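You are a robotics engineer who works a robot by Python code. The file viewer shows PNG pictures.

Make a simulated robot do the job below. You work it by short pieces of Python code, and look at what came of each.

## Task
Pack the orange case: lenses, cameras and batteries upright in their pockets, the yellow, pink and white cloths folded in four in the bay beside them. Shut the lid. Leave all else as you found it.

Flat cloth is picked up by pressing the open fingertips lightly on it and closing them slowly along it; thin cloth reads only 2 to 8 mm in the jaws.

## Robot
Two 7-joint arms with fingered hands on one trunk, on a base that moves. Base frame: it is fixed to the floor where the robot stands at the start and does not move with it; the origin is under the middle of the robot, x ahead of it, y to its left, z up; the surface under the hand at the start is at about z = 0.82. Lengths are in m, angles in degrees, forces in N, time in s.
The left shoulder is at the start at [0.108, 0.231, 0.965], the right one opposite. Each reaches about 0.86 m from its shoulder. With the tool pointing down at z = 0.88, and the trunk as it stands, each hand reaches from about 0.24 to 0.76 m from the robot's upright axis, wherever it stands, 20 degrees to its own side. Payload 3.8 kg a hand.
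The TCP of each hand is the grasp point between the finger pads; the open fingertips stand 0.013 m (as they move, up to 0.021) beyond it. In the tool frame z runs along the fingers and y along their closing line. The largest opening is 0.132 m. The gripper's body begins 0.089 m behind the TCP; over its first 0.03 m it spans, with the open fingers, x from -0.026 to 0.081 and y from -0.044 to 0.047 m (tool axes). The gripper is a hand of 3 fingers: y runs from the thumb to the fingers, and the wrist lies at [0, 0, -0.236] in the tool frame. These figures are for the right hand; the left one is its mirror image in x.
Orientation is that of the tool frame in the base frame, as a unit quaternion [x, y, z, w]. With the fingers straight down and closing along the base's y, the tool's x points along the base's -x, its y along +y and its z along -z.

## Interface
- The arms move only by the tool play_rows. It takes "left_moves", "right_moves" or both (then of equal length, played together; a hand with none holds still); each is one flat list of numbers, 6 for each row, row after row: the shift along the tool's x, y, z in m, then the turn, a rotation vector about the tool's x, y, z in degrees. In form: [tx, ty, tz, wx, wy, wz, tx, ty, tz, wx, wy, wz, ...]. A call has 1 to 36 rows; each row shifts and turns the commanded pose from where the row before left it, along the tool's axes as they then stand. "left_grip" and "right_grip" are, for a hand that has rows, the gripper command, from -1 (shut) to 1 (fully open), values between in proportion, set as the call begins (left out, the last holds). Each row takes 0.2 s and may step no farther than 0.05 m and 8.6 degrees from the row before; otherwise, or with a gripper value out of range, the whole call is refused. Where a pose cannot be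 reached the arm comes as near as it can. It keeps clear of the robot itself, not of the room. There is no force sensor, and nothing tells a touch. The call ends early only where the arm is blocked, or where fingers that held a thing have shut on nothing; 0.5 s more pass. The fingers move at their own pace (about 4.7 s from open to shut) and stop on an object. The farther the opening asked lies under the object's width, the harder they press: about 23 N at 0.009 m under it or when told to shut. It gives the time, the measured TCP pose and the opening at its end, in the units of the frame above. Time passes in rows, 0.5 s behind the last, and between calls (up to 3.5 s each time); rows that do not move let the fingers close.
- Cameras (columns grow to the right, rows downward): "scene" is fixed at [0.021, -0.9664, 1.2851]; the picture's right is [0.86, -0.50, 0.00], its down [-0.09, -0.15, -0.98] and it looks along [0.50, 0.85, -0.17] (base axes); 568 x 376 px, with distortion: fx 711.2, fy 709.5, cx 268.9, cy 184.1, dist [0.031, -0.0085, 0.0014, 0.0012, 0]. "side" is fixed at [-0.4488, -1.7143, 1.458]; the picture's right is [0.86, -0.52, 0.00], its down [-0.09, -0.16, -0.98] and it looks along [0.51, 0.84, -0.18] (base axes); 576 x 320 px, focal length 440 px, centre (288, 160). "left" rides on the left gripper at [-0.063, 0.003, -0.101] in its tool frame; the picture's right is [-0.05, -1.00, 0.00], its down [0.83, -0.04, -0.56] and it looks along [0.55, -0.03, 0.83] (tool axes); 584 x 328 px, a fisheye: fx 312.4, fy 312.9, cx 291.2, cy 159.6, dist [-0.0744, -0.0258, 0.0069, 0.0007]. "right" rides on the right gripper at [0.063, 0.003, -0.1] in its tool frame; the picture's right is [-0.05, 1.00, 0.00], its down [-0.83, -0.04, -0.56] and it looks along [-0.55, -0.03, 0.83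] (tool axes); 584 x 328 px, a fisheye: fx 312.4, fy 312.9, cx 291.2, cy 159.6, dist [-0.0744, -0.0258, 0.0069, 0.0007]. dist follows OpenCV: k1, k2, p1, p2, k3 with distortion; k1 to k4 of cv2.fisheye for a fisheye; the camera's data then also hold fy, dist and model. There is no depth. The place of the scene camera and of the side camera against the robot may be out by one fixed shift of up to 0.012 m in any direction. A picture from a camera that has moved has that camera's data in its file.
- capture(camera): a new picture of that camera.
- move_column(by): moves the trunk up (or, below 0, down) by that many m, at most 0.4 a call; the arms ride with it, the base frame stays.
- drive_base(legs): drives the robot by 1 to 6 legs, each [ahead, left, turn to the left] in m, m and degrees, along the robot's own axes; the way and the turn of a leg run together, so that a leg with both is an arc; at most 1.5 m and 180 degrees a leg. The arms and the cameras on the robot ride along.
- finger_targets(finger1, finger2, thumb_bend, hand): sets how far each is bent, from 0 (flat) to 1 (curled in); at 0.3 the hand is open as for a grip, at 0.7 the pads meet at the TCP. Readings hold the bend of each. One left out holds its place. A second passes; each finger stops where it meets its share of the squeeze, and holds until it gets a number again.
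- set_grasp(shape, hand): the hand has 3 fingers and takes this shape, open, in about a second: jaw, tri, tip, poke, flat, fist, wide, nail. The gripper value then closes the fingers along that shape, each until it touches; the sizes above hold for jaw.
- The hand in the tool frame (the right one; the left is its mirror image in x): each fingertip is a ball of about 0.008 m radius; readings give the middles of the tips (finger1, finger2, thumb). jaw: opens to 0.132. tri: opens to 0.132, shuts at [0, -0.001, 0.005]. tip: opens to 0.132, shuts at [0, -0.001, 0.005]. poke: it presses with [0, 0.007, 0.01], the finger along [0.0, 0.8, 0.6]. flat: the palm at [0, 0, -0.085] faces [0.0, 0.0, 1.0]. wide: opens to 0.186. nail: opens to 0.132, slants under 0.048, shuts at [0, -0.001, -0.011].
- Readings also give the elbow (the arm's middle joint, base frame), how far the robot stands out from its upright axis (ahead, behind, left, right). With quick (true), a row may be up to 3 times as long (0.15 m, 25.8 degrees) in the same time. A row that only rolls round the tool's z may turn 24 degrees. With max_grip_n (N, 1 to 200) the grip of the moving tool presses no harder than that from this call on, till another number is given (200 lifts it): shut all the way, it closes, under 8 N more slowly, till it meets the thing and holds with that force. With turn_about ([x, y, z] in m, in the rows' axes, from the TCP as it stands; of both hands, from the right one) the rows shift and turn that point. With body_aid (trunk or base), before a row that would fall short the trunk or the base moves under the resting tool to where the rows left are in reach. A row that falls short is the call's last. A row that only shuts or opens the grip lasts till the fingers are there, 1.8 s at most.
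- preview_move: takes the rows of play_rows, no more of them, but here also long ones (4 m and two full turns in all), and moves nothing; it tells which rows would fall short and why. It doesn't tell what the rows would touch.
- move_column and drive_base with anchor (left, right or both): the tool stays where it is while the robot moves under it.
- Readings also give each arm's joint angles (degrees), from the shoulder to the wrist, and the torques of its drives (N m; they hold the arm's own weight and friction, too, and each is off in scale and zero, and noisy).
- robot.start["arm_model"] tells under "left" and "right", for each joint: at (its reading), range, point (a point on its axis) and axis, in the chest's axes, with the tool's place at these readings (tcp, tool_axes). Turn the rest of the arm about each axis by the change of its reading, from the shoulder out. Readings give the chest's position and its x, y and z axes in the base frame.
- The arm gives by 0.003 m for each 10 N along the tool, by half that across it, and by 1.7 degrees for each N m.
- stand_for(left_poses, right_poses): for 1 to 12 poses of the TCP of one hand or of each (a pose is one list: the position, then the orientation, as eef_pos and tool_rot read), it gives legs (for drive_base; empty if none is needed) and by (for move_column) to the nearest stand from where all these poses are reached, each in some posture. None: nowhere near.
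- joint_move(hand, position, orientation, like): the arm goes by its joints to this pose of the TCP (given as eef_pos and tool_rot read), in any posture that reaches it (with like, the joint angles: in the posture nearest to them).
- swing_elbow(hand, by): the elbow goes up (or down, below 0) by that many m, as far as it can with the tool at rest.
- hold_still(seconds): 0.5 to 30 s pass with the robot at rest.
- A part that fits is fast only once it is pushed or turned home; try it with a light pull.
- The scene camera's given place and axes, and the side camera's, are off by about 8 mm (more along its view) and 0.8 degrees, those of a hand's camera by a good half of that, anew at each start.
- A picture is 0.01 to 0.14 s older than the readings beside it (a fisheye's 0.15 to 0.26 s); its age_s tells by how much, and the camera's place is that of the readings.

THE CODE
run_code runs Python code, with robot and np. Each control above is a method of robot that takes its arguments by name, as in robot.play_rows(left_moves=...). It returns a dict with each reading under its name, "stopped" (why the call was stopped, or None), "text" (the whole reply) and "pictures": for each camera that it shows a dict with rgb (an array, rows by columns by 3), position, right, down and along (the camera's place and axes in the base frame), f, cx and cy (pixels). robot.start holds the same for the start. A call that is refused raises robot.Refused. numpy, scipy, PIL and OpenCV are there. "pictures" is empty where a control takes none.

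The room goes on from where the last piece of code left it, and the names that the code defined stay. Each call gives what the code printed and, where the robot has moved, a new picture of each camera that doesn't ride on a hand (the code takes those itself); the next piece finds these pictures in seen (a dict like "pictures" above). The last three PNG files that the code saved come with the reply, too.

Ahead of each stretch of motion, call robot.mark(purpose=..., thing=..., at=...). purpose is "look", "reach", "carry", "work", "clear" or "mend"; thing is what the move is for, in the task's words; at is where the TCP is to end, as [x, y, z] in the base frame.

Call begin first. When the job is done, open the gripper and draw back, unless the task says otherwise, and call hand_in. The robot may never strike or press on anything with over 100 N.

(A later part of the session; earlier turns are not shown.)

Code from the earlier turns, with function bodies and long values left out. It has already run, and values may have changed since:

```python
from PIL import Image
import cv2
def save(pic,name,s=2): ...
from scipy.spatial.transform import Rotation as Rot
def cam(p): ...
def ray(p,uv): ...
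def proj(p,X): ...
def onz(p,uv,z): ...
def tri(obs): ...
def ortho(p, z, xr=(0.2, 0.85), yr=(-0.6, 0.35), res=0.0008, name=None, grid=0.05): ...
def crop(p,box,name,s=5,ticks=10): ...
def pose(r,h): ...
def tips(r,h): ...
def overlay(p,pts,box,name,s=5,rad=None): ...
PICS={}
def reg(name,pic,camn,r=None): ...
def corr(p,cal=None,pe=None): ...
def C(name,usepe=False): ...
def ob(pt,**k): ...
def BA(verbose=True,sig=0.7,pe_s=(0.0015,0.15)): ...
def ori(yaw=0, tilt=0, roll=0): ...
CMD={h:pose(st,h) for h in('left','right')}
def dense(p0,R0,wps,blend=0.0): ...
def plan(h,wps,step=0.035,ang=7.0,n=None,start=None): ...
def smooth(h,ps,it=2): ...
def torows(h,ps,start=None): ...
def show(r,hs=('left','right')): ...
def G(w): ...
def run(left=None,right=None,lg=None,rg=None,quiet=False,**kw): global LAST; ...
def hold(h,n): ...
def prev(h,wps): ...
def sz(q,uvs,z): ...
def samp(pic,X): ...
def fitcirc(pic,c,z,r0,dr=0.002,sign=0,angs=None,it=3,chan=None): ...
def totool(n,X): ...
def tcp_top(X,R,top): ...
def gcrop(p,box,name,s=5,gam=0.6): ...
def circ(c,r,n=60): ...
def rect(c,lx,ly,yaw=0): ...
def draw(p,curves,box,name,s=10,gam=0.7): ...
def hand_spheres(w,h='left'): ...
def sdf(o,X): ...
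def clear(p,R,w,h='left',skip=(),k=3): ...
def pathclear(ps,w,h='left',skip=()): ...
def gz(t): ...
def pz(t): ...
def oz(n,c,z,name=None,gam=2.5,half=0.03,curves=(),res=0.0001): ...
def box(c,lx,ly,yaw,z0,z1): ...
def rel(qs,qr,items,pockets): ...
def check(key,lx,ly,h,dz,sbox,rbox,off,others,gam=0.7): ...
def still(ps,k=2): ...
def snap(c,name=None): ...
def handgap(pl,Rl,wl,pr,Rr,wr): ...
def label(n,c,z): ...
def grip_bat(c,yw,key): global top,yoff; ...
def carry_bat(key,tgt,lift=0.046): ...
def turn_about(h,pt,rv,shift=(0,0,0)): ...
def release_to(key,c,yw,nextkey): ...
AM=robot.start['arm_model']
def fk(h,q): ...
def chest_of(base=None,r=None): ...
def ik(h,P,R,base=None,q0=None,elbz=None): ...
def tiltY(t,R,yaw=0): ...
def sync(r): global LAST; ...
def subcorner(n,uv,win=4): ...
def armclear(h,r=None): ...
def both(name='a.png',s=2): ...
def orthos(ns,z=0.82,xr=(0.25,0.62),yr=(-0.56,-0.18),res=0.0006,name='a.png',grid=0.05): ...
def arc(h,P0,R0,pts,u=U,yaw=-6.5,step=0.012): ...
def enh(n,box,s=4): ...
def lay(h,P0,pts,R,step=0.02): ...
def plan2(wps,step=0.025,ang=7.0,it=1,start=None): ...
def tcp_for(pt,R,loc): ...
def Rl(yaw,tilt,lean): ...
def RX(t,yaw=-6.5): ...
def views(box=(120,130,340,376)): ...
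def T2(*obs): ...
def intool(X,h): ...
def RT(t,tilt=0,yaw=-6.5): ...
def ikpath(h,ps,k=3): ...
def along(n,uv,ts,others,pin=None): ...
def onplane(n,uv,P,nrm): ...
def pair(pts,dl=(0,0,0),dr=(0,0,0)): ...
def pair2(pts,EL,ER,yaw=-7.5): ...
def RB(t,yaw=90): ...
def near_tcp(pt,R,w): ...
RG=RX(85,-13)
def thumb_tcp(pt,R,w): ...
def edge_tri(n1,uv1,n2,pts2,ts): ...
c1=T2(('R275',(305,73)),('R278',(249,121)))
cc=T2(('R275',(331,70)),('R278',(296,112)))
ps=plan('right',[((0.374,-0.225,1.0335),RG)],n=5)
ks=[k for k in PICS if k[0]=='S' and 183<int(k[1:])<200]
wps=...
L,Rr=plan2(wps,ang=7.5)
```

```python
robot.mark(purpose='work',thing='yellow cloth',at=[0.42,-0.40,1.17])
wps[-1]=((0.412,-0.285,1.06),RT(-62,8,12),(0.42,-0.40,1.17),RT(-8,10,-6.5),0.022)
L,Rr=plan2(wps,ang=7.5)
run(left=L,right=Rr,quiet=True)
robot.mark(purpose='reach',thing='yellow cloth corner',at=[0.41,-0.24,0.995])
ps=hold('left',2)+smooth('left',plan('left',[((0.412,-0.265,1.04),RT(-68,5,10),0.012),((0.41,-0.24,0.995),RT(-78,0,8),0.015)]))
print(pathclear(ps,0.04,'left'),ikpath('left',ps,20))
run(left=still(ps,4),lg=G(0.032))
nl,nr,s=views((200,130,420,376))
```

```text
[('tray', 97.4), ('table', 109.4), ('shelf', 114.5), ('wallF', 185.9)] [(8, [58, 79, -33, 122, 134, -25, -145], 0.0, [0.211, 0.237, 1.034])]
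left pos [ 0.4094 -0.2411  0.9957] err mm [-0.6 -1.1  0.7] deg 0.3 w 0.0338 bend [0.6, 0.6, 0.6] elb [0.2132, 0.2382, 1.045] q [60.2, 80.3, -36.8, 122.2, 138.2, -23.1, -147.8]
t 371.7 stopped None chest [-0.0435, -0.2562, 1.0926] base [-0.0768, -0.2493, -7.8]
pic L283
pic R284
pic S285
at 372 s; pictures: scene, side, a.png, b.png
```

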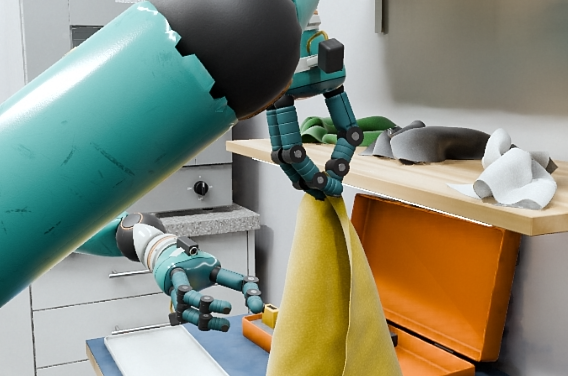

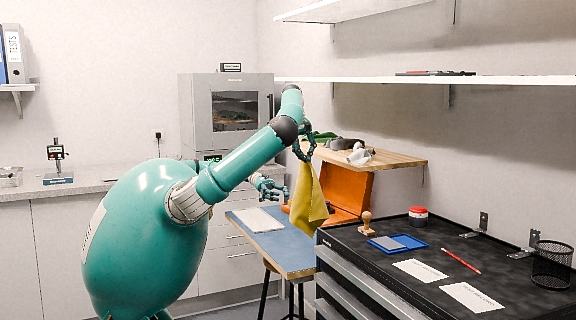

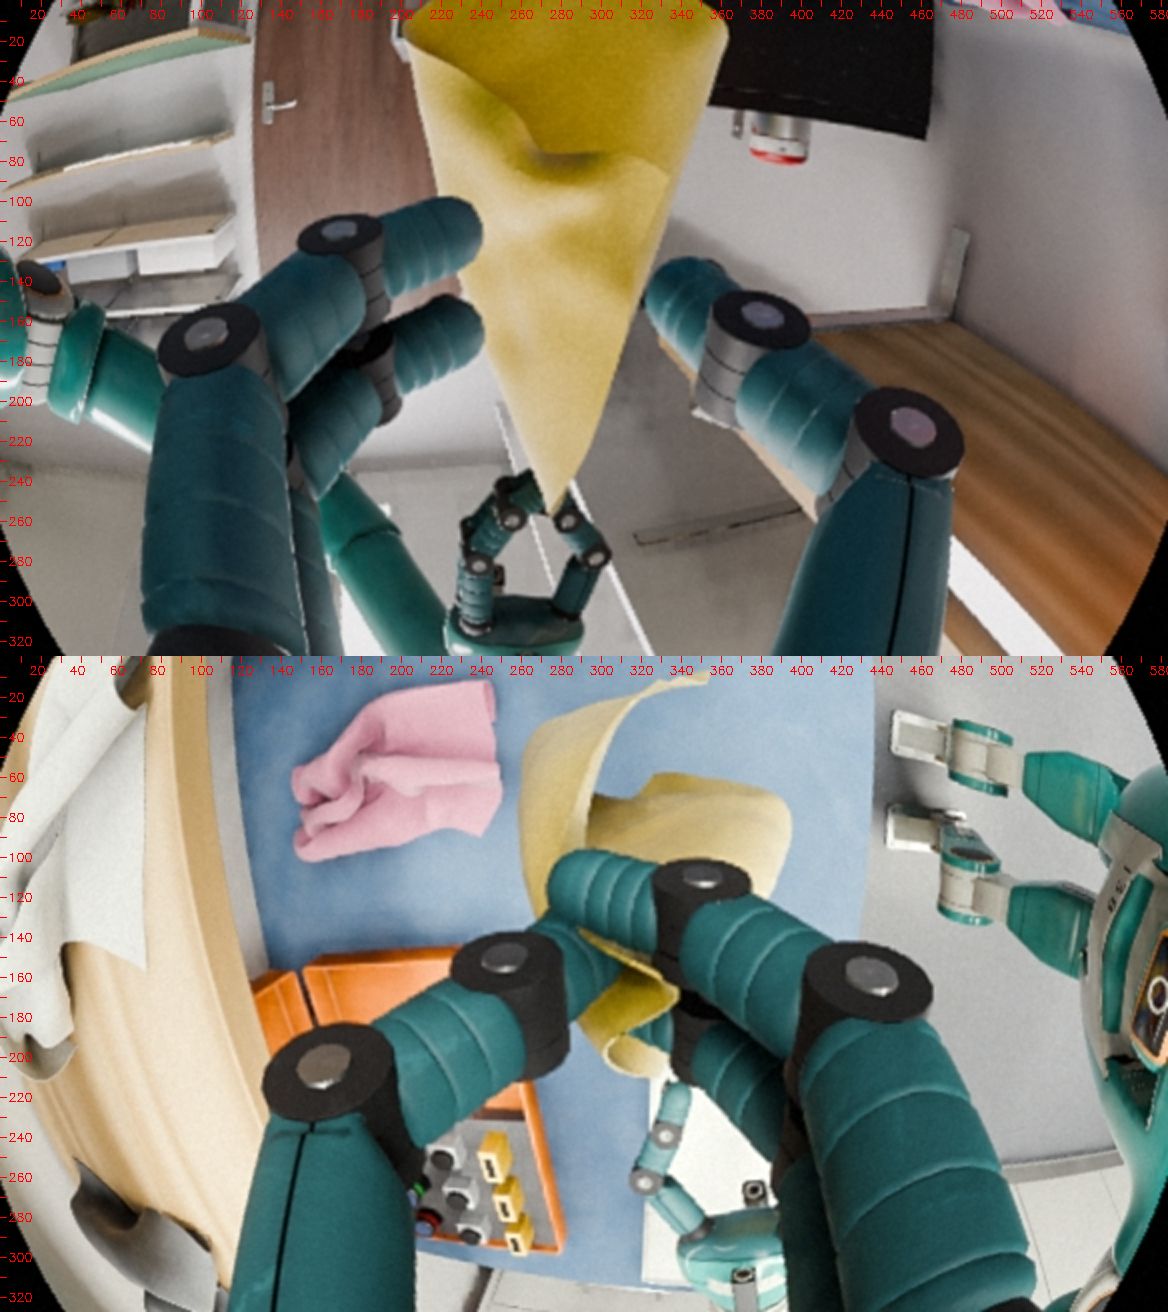

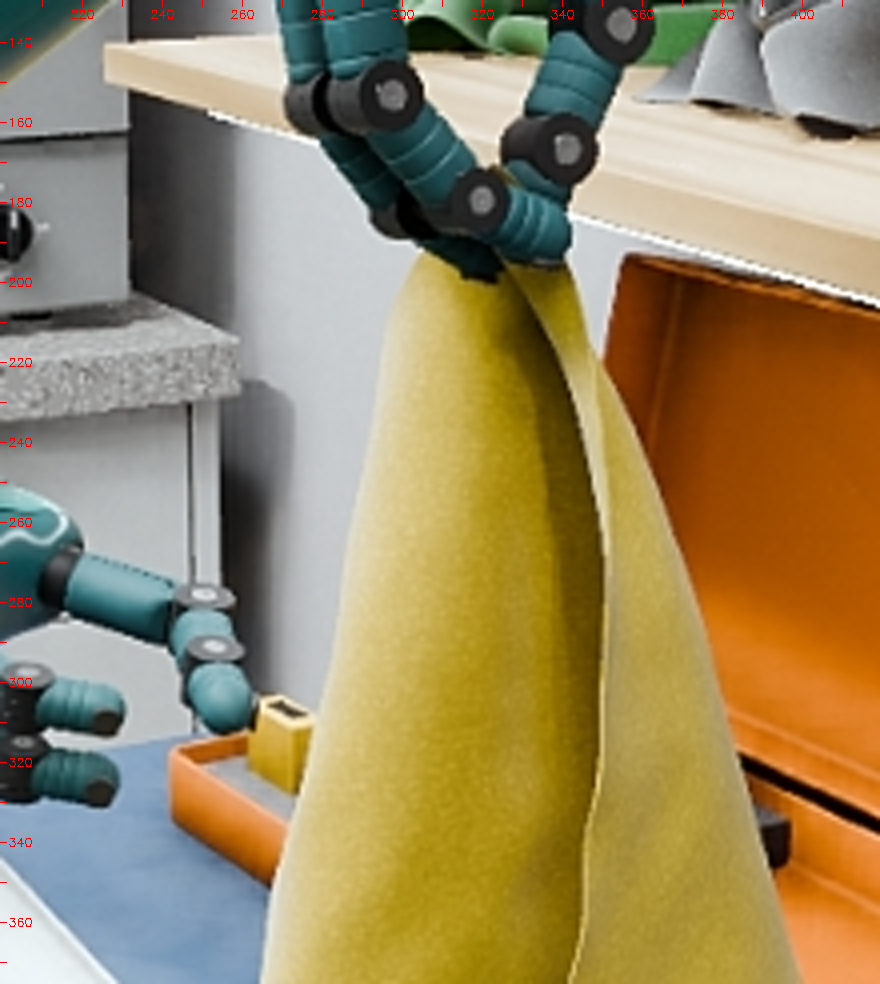

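```python
nl=snap('left');nr=snap('right');d=snap('side')
Image.fromarray(enh(nl,(190,0,380,180),5)).save('a.png')
Image.fromarray(np.hstack([enh(d,(270,150,350,250),8),enh(nr,(240,0,400,200),4)])).save('b.png')
pin=CMD['right'][0]
along(nl,[(334,88)],np.arange(0.16,0.27,0.01),[nr,d],pin)
print('T1');along(nr,[(353,12)],np.arange(0.24,0.36,0.02),[nl,d],pin)
```

```text
pic L286
pic R287
pic D288
0.16 [ 0.4409 -0.2781  0.9768] [[327.0, 178.0], [293.0, 201.0]] 0.229
0.17 [ 0.4438 -0.2876  0.9782] [[323.0, 171.0], [295.0, 201.0]] 0.224
0.18 [ 0.4467 -0.297   0.9796] [[319.0, 164.0], [297.0, 201.0]] 0.218
0.19 [ 0.4496 -0.3065  0.981 ] [[315.0, 157.0], [299.0, 201.0]] 0.213
0.2 [ 0.4525 -0.316   0.9824] [[311.0, 149.0], [301.0, 201.0]] 0.208
0.21 [ 0.4554 -0.3254  0.9838] [[307.0, 141.0], [303.0, 201.0]] 0.204
0.22 [ 0.4583 -0.3349  0.9852] [[303.0, 134.0], [305.0, 202.0]] 0.2
0.23 [ 0.4612 -0.3444  0.9866] [[298.0, 125.0], [307.0, 202.0]] 0.196
0.24 [ 0.4641 -0.3539  0.988 ] [[294.0, 117.0], [309.0, 202.0]] 0.193
0.25 [ 0.467  -0.3633  0.9894] [[289.0, 109.0], [311.0, 202.0]] 0.19
0.26 [ 0.4699 -0.3728  0.9908] [[284.0, 100.0], [313.0, 202.0]] 0.188
0.27 [ 0.4727 -0.3823  0.9922] [[279.0, 91.0], [315.0, 202.0]] 0.186
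T1
0.24 [ 0.3945 -0.4488  1.0333] [[241.0, 115.0], [307.0, 199.0]] 0.147
0.26 [ 0.3944 -0.4492  1.0133] [[242.0, 96.0], [307.0, 204.0]] 0.166
0.28 [ 0.3942 -0.4496  0.9933] [[242.0, 77.0], [307.0, 210.0]] 0.185
0.3 [ 0.394  -0.45    0.9733] [[242.0, 59.0], [307.0, 215.0]] 0.205
0.32 [ 0.3939 -0.4504  0.9533] [[243.0, 40.0], [307.0, 220.0]] 0.224
0.34 [ 0.3937 -0.4508  0.9333] [[243.0, 21.0], [307.0, 226.0]] 0.244
at 376 s; pictures: a.png, b.png
```

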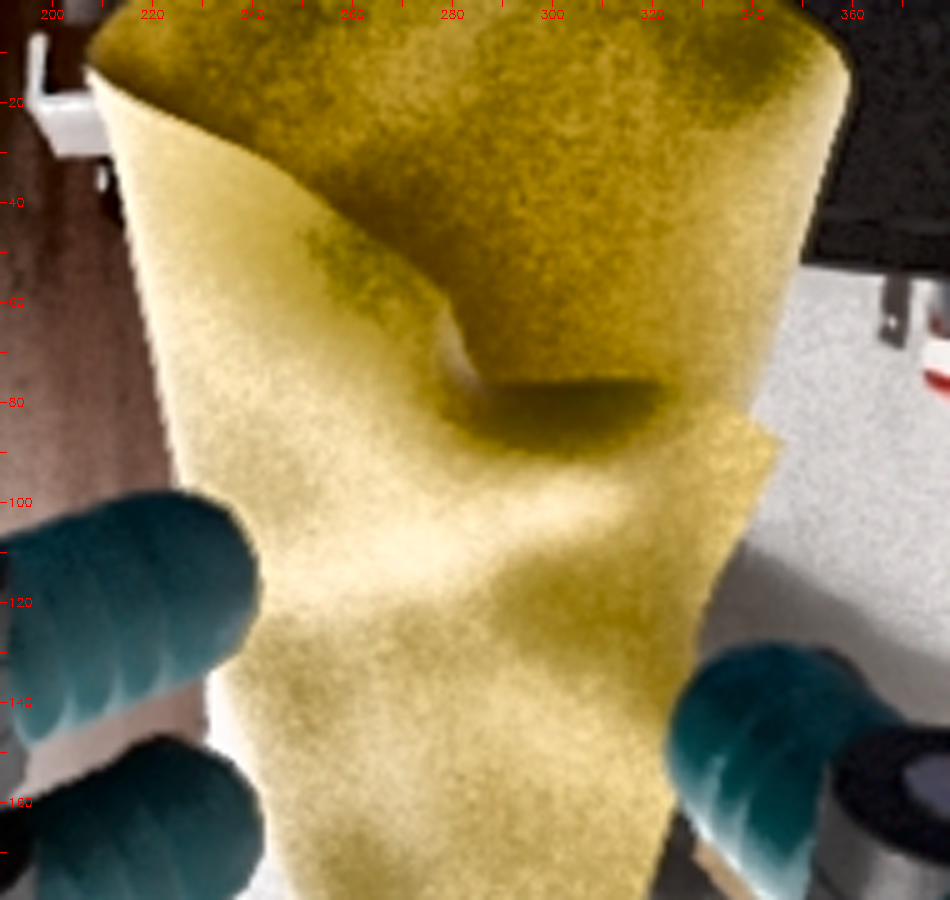

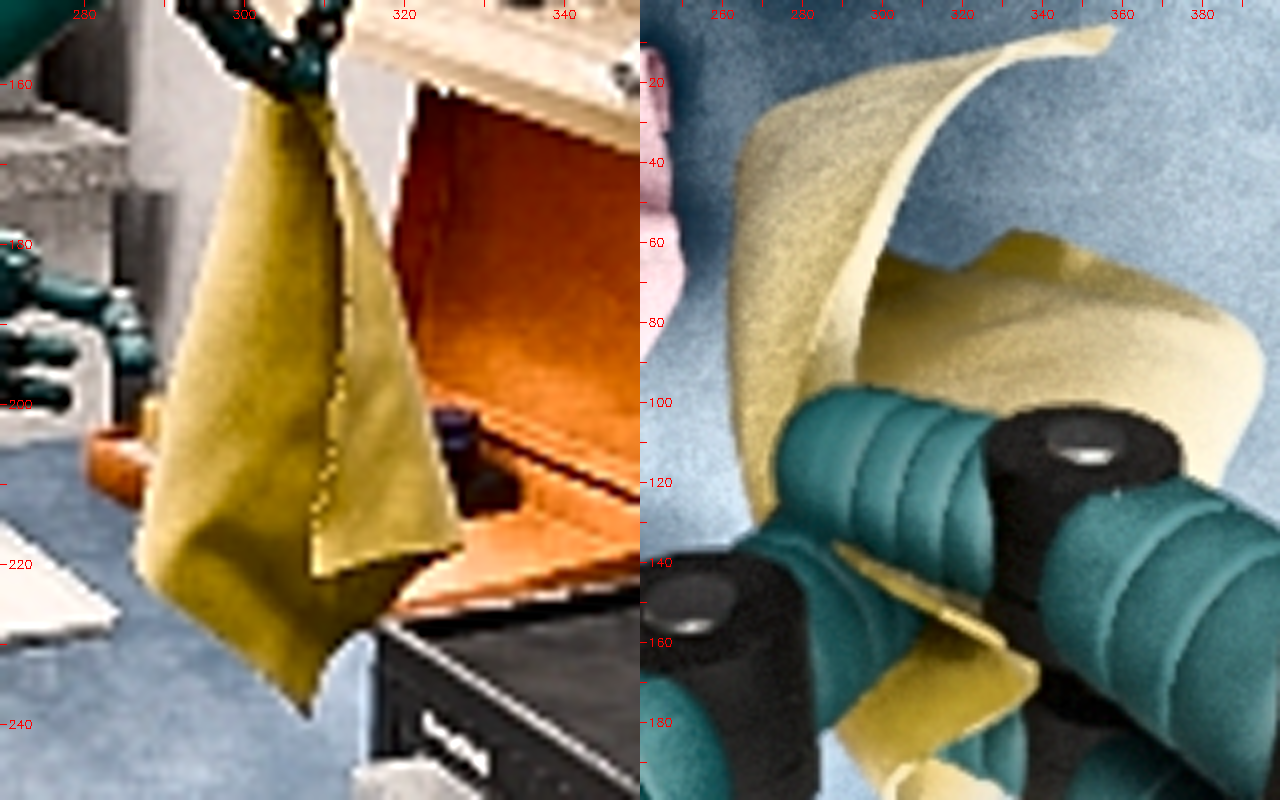

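```python
t1=T2((d,(308.7,221.5)),(nr,(357,9)))
for yaw,tl,rl in [(28,10,0),(28,14,0),(28,12,-6)]:
    Rh=tiltY(tl,Rot.from_euler('x',rl,degrees=True)*ori(yaw),-6.5)
    for P in [(0.44,-0.42,1.17),(0.44,-0.44,1.17),(0.42,-0.44,1.17)]:
        print(yaw,tl,rl,P,ik('right',P,Rh),clear(P,Rh,0,'right',k=1))
for yaw in (30,40,50):
    Rg=RX(-80,yaw)
    for P in [(0.35,-0.36,0.965),(0.385,-0.42,0.965)]:
        print(yaw,P,Rg.apply([0,0,1]).round(2),ik('left',P,Rg),clear(P,Rg,0.03,'left',k=1))
```

```text
[ 0.3923 -0.4554  0.9507] [0.0036, 0.0036]
28 10 0 (0.44, -0.42, 1.17) (array([ 148.,   54.,  -85.,   76.,  114., -101.,  -70.]), 0.0, array([ 0.2  , -0.614,  1.301])) [('shelf', 95.1)]
28 10 0 (0.44, -0.44, 1.17) (array([ 148.,   56.,  -85.,   77.,  114., -102.,  -72.]), 0.0, array([ 0.195, -0.628,  1.299])) [('shelf', 92.9)]
28 10 0 (0.42, -0.44, 1.17) (array([ 149.,   59.,  -85.,   82.,  115., -101.,  -69.]), 0.0, array([ 0.185, -0.639,  1.302])) [('shelf', 111.9)]
28 14 0 (0.44, -0.42, 1.17) (array([148.,  56., -85.,  81., 112., -99., -67.]), 0.0, array([ 0.194, -0.624,  1.302])) [('shelf', 96.1)]
28 14 0 (0.44, -0.44, 1.17) (array([148.,  58., -85.,  82., 111., -99., -69.]), 0.0, array([ 0.189, -0.637,  1.299])) [('shelf', 93.8)]
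28 14 0 (0.42, -0.44, 1.17) (array([149.,  61., -84.,  87., 112., -99., -66.]), 0.0, array([ 0.179, -0.648,  1.302])) [('shelf', 113.2)]
28 12 -6 (0.44, -0.42, 1.17) (array([ 150.,   51.,  -87.,   77.,  110., -103.,  -68.]), 0.0, array([ 0.201, -0.602,  1.308])) [('shelf', 95.7)]
28 12 -6 (0.44, -0.44, 1.17) (array([ 149.,   54.,  -87.,   78.,  110., -103.,  -69.]), 0.0, array([ 0.197, -0.616,  1.305])) [('shelf', 93.4)]
28 12 -6 (0.42, -0.44, 1.17) (array([ 150.,   57.,  -87.,   84.,  111., -103.,  -66.]), 0.0, array([ 0.187, -0.627,  1.309])) [('shelf', 113.2)]
30 (0.35, -0.36, 0.965) [ 0.49 -0.85 -0.17] (array([  99.,   62.,  -90.,  143.,  164.,   52., -171.]), 0.0, array([0.323, 0.117, 1.083])) [('table', 77.2)]
30 (0.385, -0.42, 0.965) [ 0.49 -0.85 -0.17] (array([ 114.,   51., -100.,  130.,  164.,   52., -159.]), 0.0, array([0.349, 0.043, 1.127])) [('table', 75.2)]
40 (0.35, -0.36, 0.965) [ 0.63 -0.75 -0.17] (array([ 142.,   36., -133.,  144.,  164.,   84., -127.]), 0.6, array([ 0.323, -0.059,  1.25 ])) [('table', 81.3)]
40 (0.385, -0.42, 0.965) [ 0.63 -0.75 -0.17] (array([ 129.,   40., -117.,  131.,  164.,   72., -141.]), 9.4, array([ 0.347, -0.03 ,  1.187])) [('table', 75.2)]
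50 (0.35, -0.36, 0.965) [ 0.75 -0.63 -0.17] (array([  99.,   44.,  -92.,  144.,  164.,   91., -172.]), 8.3, array([0.348, 0.027, 1.044])) [('table', 86.3)]
50 (0.385, -0.42, 0.965) [ 0.75 -0.63 -0.17] (array([  99.,   37.,  -89.,  130.,  164.,   83., -172.]), 16.1, array([ 0.35 , -0.008,  1.031])) [('table', 75.4)]
at 376 s; pictures: none, as the robot has not moved
```

```python
Rh=tiltY(5,ori(5),-6.5)
for Rg,nm in [(RX(-76,15),'a'),(RX(-72,20),'b')]:
    L,Rr=plan2([((0.36,-0.31,0.975),Rg,(0.445,-0.42,1.175),Rh,0.02)],ang=7.5)
    L2=plan('left',[((0.39,-0.405,0.968),Rg,0.02)],start=L[-1])
    print(nm,len(L),ikpath('left',L+L2,2),pathclear(L+L2,0.03,'left'))
print(ikpath('right',Rr,20))
```

```text
a 11 [(1, [64, 81, -42, 125, 135, -18, -144], 0.0, [0.218, 0.236, 1.054]), (3, [70, 82, -51, 128, 129, -11, -137], 0.0, [0.226, 0.232, 1.069]), (5, [83, 84, -67, 131, 127, -3, -134], 0.0, [0.238, 0.223, 1.098]), (7, [97, 84, -84, 134, 134, 6, -139], 0.0, [0.252, 0.209, 1.127]), (9, [106, 81, -95, 136, 141, 13, -146], 0.0, [0.265, 0.194, 1.143]), (11, [111, 76, -99, 135, 147, 18, -149], 0.0, [0.287, 0.166, 1.15]), (13, [114, 68, -100, 130, 151, 21, -150], 0.0, [0.313, 0.128, 1.15]), (15, [116, 60, -101, 124, 153, 23, -150], 0.0, [0.332, 0.089, 1.149])] [('table', 86.7), ('tray', 90.0), ('chest', 136.7), ('shelf', 166.5)]
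b 11 [(1, [66, 82, -44, 126, 133, -16, -141], 0.0, [0.218, 0.237, 1.063]), (3, [76, 85, -57, 130, 120, -8, -126], 0.0, [0.228, 0.231, 1.088]), (5, [65, 78, -42, 133, 77, -17, -86], 0.0, [0.229, 0.226, 1.04]), (7, [61, 71, -37, 136, 62, -27, -73], 0.0, [0.233, 0.213, 1.006]), (9, [60, 65, -35, 139, 53, -35, -65], 0.0, [0.239, 0.196, 0.979]), (11, [63, 59, -37, 138, 47, -41, -62], 0.0, [0.256, 0.166, 0.958]), (13, [67, 51, -40, 132, 43, -44, -61], 0.0, [0.278, 0.125, 0.944]), (15, [71, 44, -43, 126, 41, -46, -62], 0.0, [0.293, 0.086, 0.936])] [('tray', 94.6), ('table', 95.4), ('chest', 134.4), ('shelf', 166.6)]
[(10, [149, 50, -89, 67, 119, -104, -52], 0.0, [0.206, -0.594, 1.306])]
at 376 s; pictures: none, as the robot has not moved
```

```python
robot.mark(purpose='reach',thing='yellow cloth corner',at=[0.365,-0.305,0.975])
RGl=RX(-72,20)
L,Rr=plan2([((0.365,-0.305,0.975),RGl,(0.445,-0.42,1.175),Rh,0.02)],ang=7.0)
run(left=still(L,6),right=still(Rr,6))
nl,nr,s=views((200,130,420,376)); d=snap('side')
Image.fromarray(enh(d,(270,150,350,250),8)).save('c.png')
```

```text
left pos [ 0.3643 -0.3061  0.9752] err mm [-0.7 -1.1  0.2] deg 0.1 w 0.0338 bend [0.6, 0.6, 0.6] elb [0.2761, 0.151, 1.2178] q [133.2, 75.4, -123.6, 139.9, 143.7, 27.0, -138.3]
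right pos [ 0.4443 -0.4196  1.175 ] err mm [-0.7  0.4  0. ] deg 0.2 w 0.0 bend [0.73, 0.72, 0.7] elb [0.21, -0.595, 1.301] q [147.9, 49.8, -86.2, 67.2, 116.9, -105.4, -51.3]
t 380.1 stopped None chest [-0.0433, -0.2565, 1.0929] base [-0.0768, -0.2493, -7.8]
pic L289
pic R290
pic S291
pic D292
at 382 s; pictures: scene, side, a.png, b.png, c.png
```

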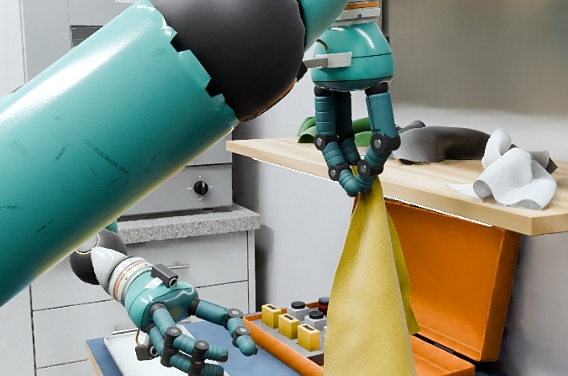

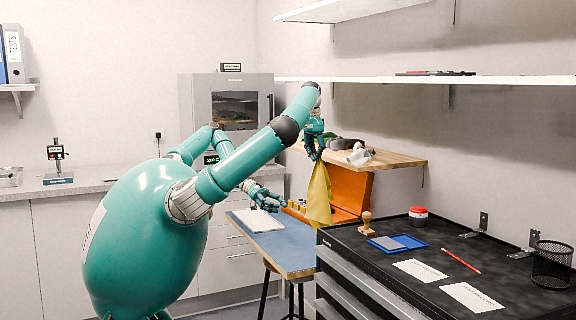

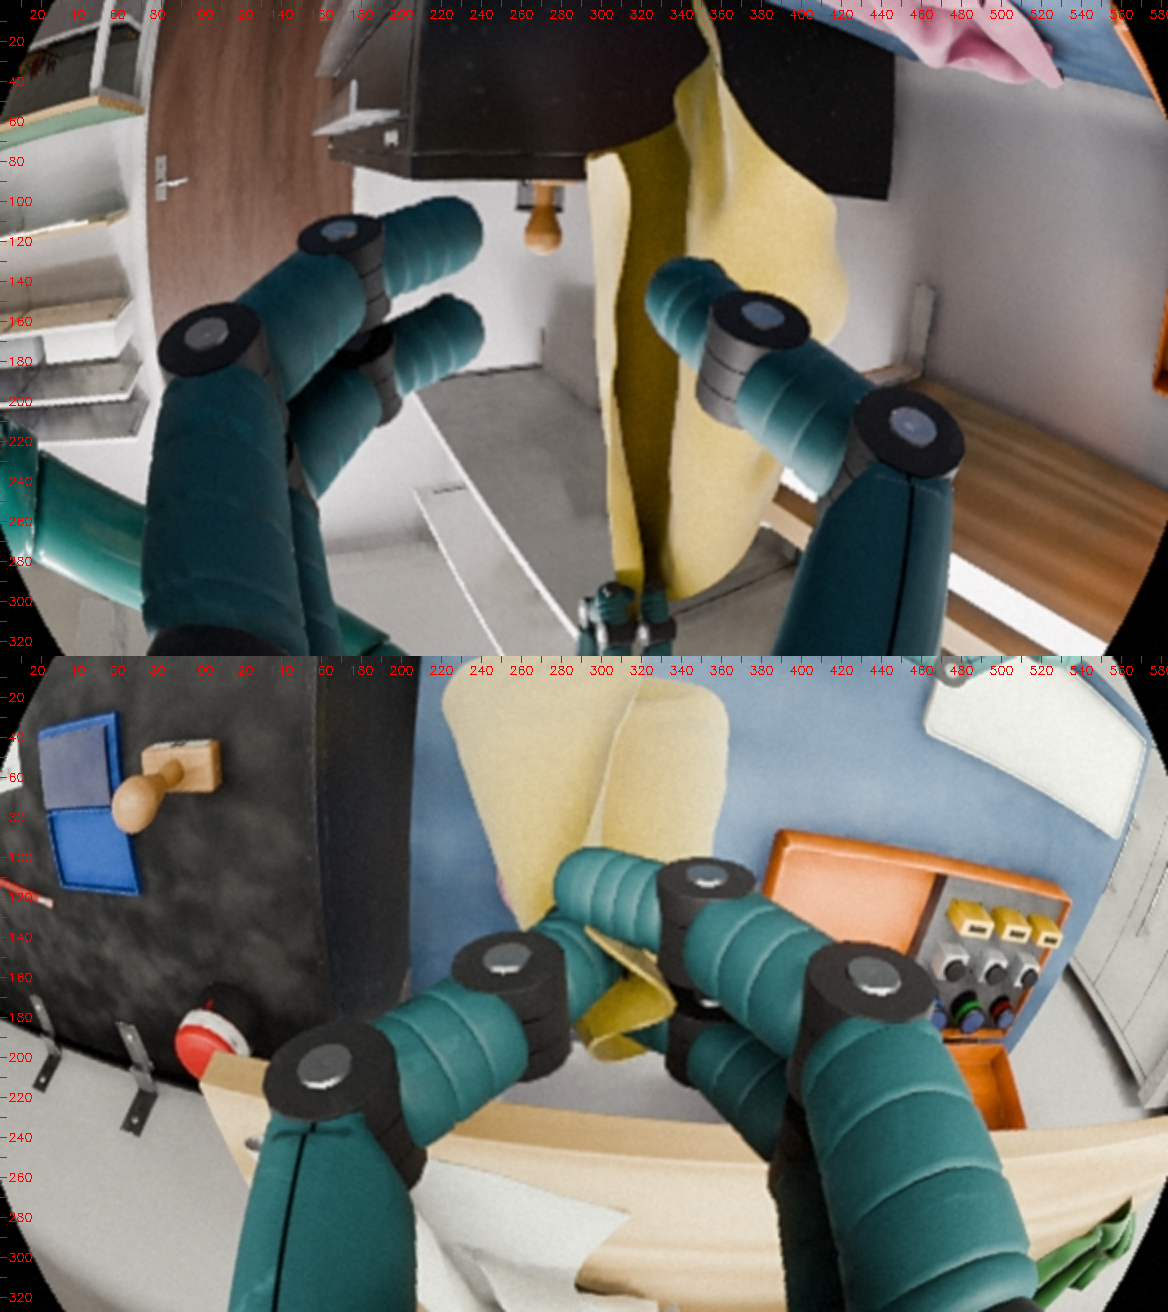

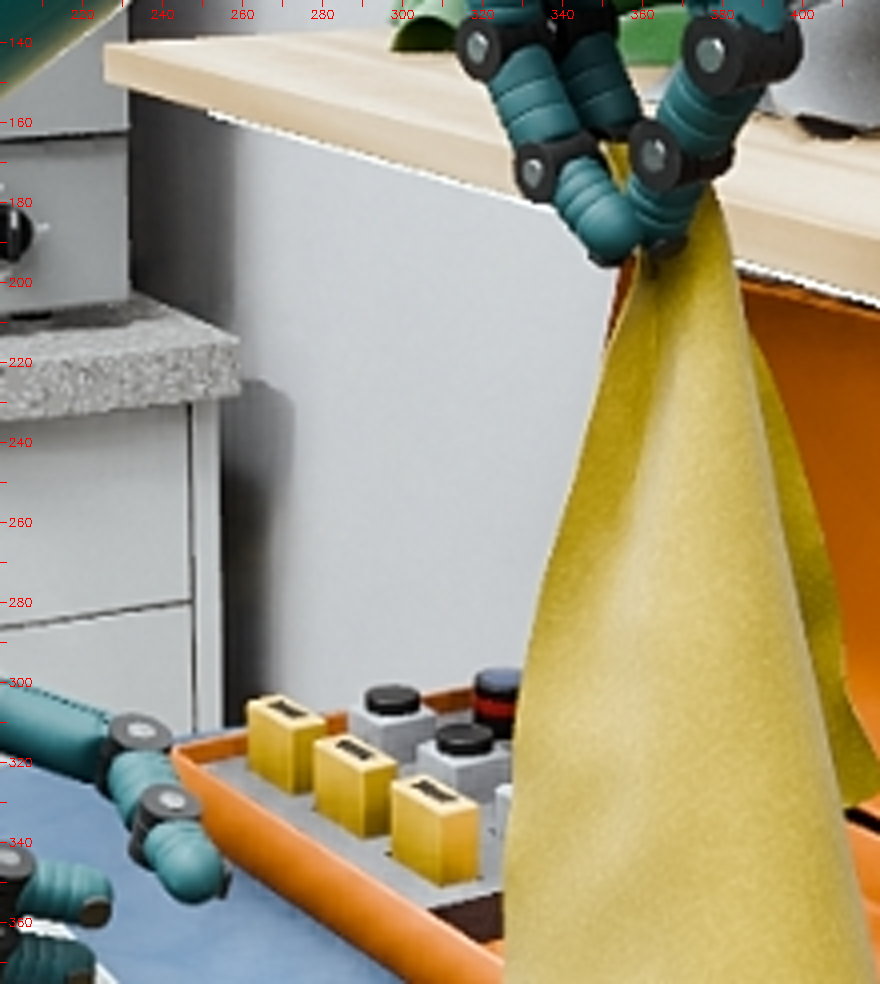

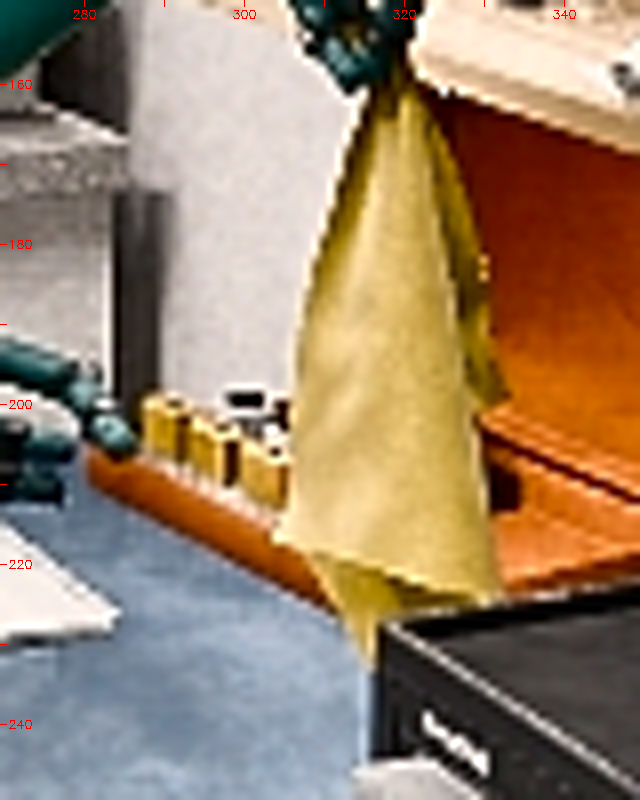

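```python
nl=snap('left');d=snap('side');s=snap('scene')
Image.fromarray(np.hstack([enh(nl,(270,40,370,150),7),enh(d,(290,190,345,240),12)[:770]if False else cv2.resize(enh(d,(290,190,345,240),12),(847,770))])).save('a.png')
pin=CMD['right'][0]
for uv in [(308,76),(293,78)]:
    print(uv);along(nl,[uv],np.arange(0.17,0.27,0.01),[d,s],pin)
```

```text
pic L293
pic D294
pic S295
(308, 76)
0.17 [ 0.394  -0.3492  0.9469] [[292.0, 215.0], [276.0, 387.0]] 0.244
0.18 [ 0.398  -0.3584  0.9469] [[295.0, 215.0], [284.0, 390.0]] 0.241
0.19 [ 0.4021 -0.3675  0.9469] [[297.0, 216.0], [292.0, 392.0]] 0.238
0.2 [ 0.4061 -0.3767  0.947 ] [[299.0, 216.0], [300.0, 394.0]] 0.235
0.21 [ 0.4102 -0.3858  0.947 ] [[301.0, 217.0], [308.0, 397.0]] 0.233
0.22 [ 0.4142 -0.395   0.947 ] [[304.0, 217.0], [316.0, 399.0]] 0.231
0.23 [ 0.4182 -0.4041  0.9471] [[306.0, 217.0], [325.0, 402.0]] 0.23
0.24 [ 0.4223 -0.4133  0.9471] [[308.0, 218.0], [333.0, 404.0]] 0.229
0.25 [ 0.4263 -0.4224  0.9471] [[310.0, 218.0], [342.0, 407.0]] 0.229
0.26 [ 0.4303 -0.4316  0.9472] [[313.0, 219.0], [351.0, 410.0]] 0.229
(293, 78)
0.17 [ 0.3866 -0.3523  0.9484] [[291.0, 215.0], [271.0, 389.0]] 0.244
0.18 [ 0.3902 -0.3616  0.9485] [[293.0, 215.0], [279.0, 391.0]] 0.24
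0.19 [ 0.3938 -0.3709  0.9486] [[295.0, 216.0], [287.0, 394.0]] 0.237
0.2 [ 0.3974 -0.3803  0.9488] [[298.0, 216.0], [295.0, 396.0]] 0.235
0.21 [ 0.401  -0.3896  0.9489] [[300.0, 217.0], [303.0, 399.0]] 0.232
0.22 [ 0.4046 -0.3989  0.949 ] [[302.0, 217.0], [311.0, 401.0]] 0.231
0.23 [ 0.4082 -0.4083  0.9491] [[304.0, 218.0], [319.0, 404.0]] 0.229
0.24 [ 0.4118 -0.4176  0.9492] [[306.0, 218.0], [327.0, 407.0]] 0.228
0.25 [ 0.4154 -0.4269  0.9494] [[309.0, 219.0], [336.0, 409.0]] 0.228
0.26 [ 0.419  -0.4362  0.9495] [[311.0, 219.0], [345.0, 412.0]] 0.228
at 382 s; pictures: a.png
```

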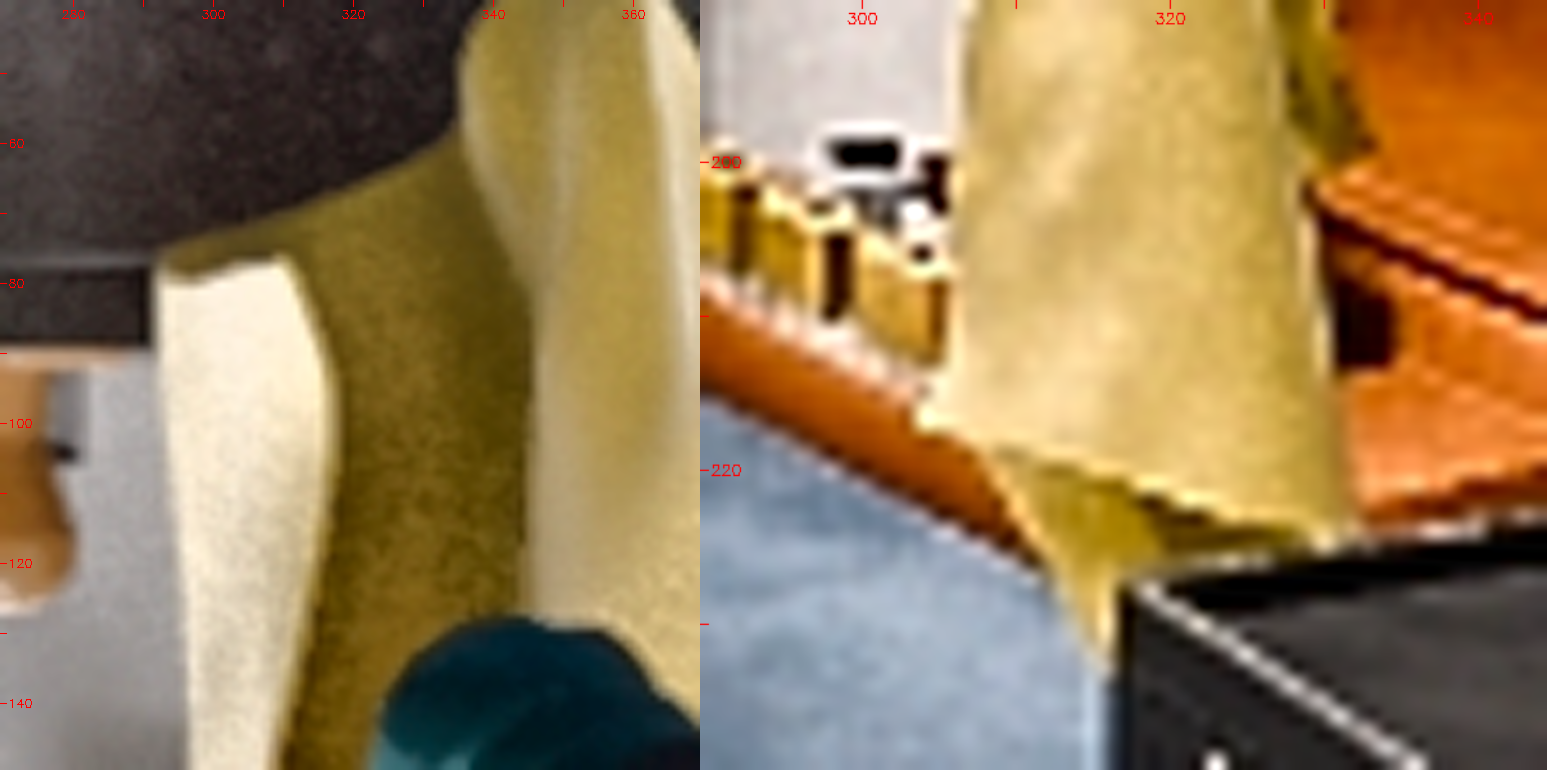

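```python
robot.mark(purpose='reach',thing='yellow cloth corner',at=[0.409,-0.41,0.961])
RGl=RX(-73,14)
ps=smooth('left',plan('left',[((0.398,-0.372,0.965),RGl,0.02),((0.409,-0.408,0.961),RGl,0.012)]),1)
run(left=still(ps,3),lg=G(0.025))
nl,nr,s=views((200,130,420,376))
```

```text
left pos [ 0.4093 -0.4094  0.9618] err mm [ 0.3 -1.4  0.8] deg 0.4 w 0.0255 bend [0.63, 0.63, 0.62] elb [0.332, 0.06, 1.1948] q [127.1, 56.5, -113.3, 119.3, 139.4, 21.5, -128.7]
t 383.8 stopped None chest [-0.0433, -0.2565, 1.0929] base [-0.0768, -0.2493, -7.8]
pic L296
pic R297
pic S298
at 384 s; pictures: scene, side, a.png, b.png
```

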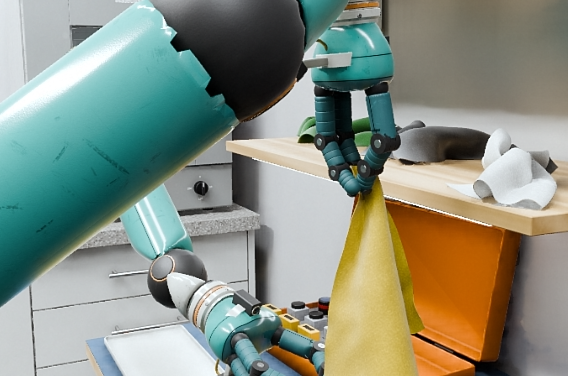

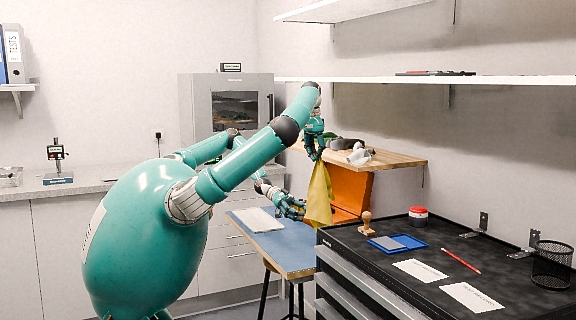

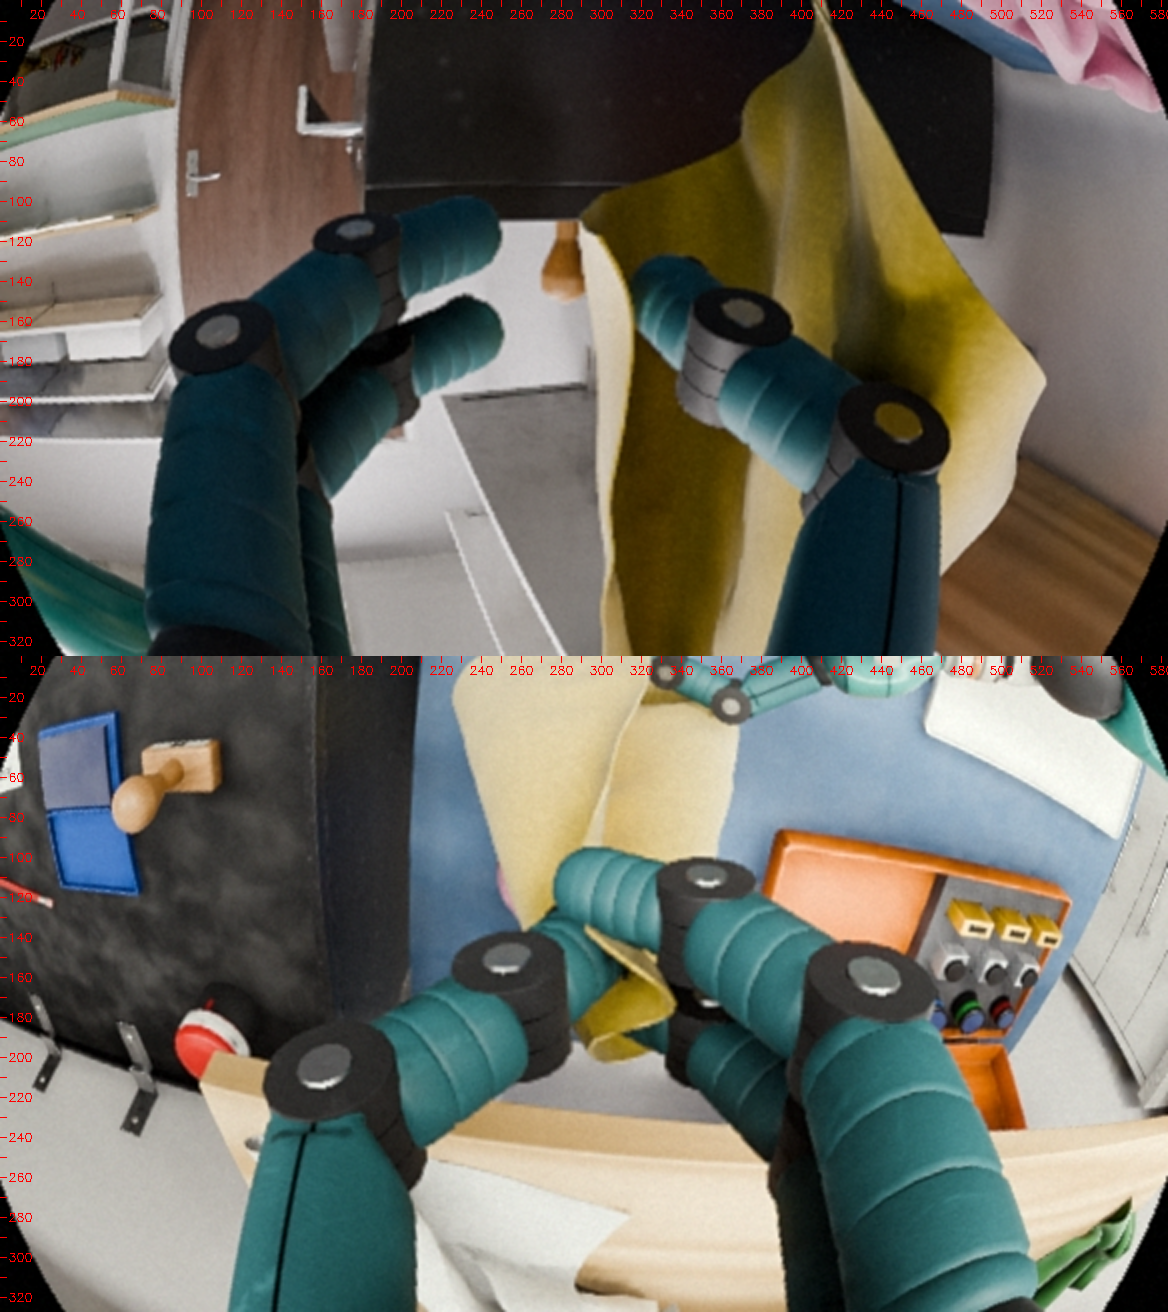

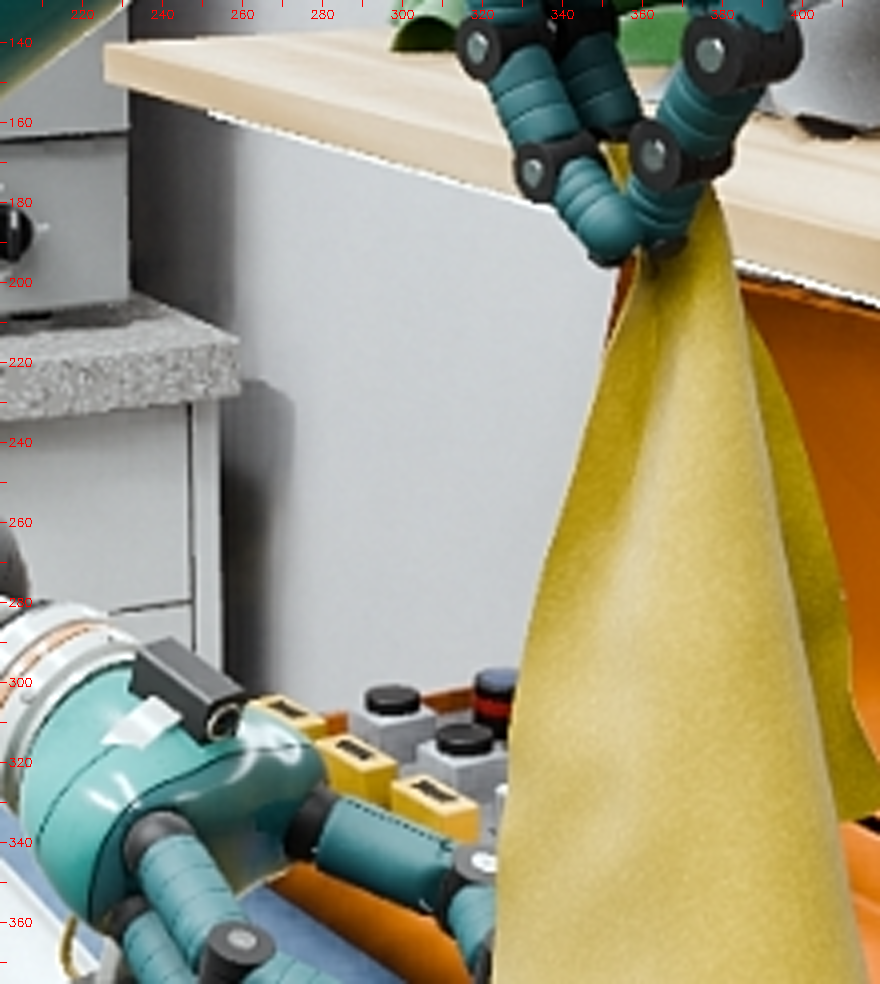

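```python
c=T2(('L293',(309,76)),('L296',(301,116))); print(intool(c,'left'))
robot.mark(purpose='reach',thing='yellow cloth corner',at=[0.413,-0.414,0.958])
ps=plan('left',[((0.413,-0.4145,0.958),RGl)],n=2)
run(left=still(ps,5),lg=-1)
nl,nr=both('a.png')
```

```text
[ 0.4112 -0.3883  0.9464] [0.0009, 0.0009]
[-0.0207 -0.0071 -0.0145]
left pos [ 0.4128 -0.4154  0.9589] err mm [-0.2 -0.9  0.9] deg 0.5 w 0.0 bend [0.7, 0.7, 0.7] elb [0.3349, 0.057, 1.186] q [125.2, 55.8, -111.0, 117.9, 141.5, 20.4, -131.5]
t 386.5 stopped None chest [-0.0433, -0.2565, 1.0928] base [-0.0767, -0.2493, -7.8]
pic L299
pic R300
at 387 s; pictures: scene, side, a.png
```

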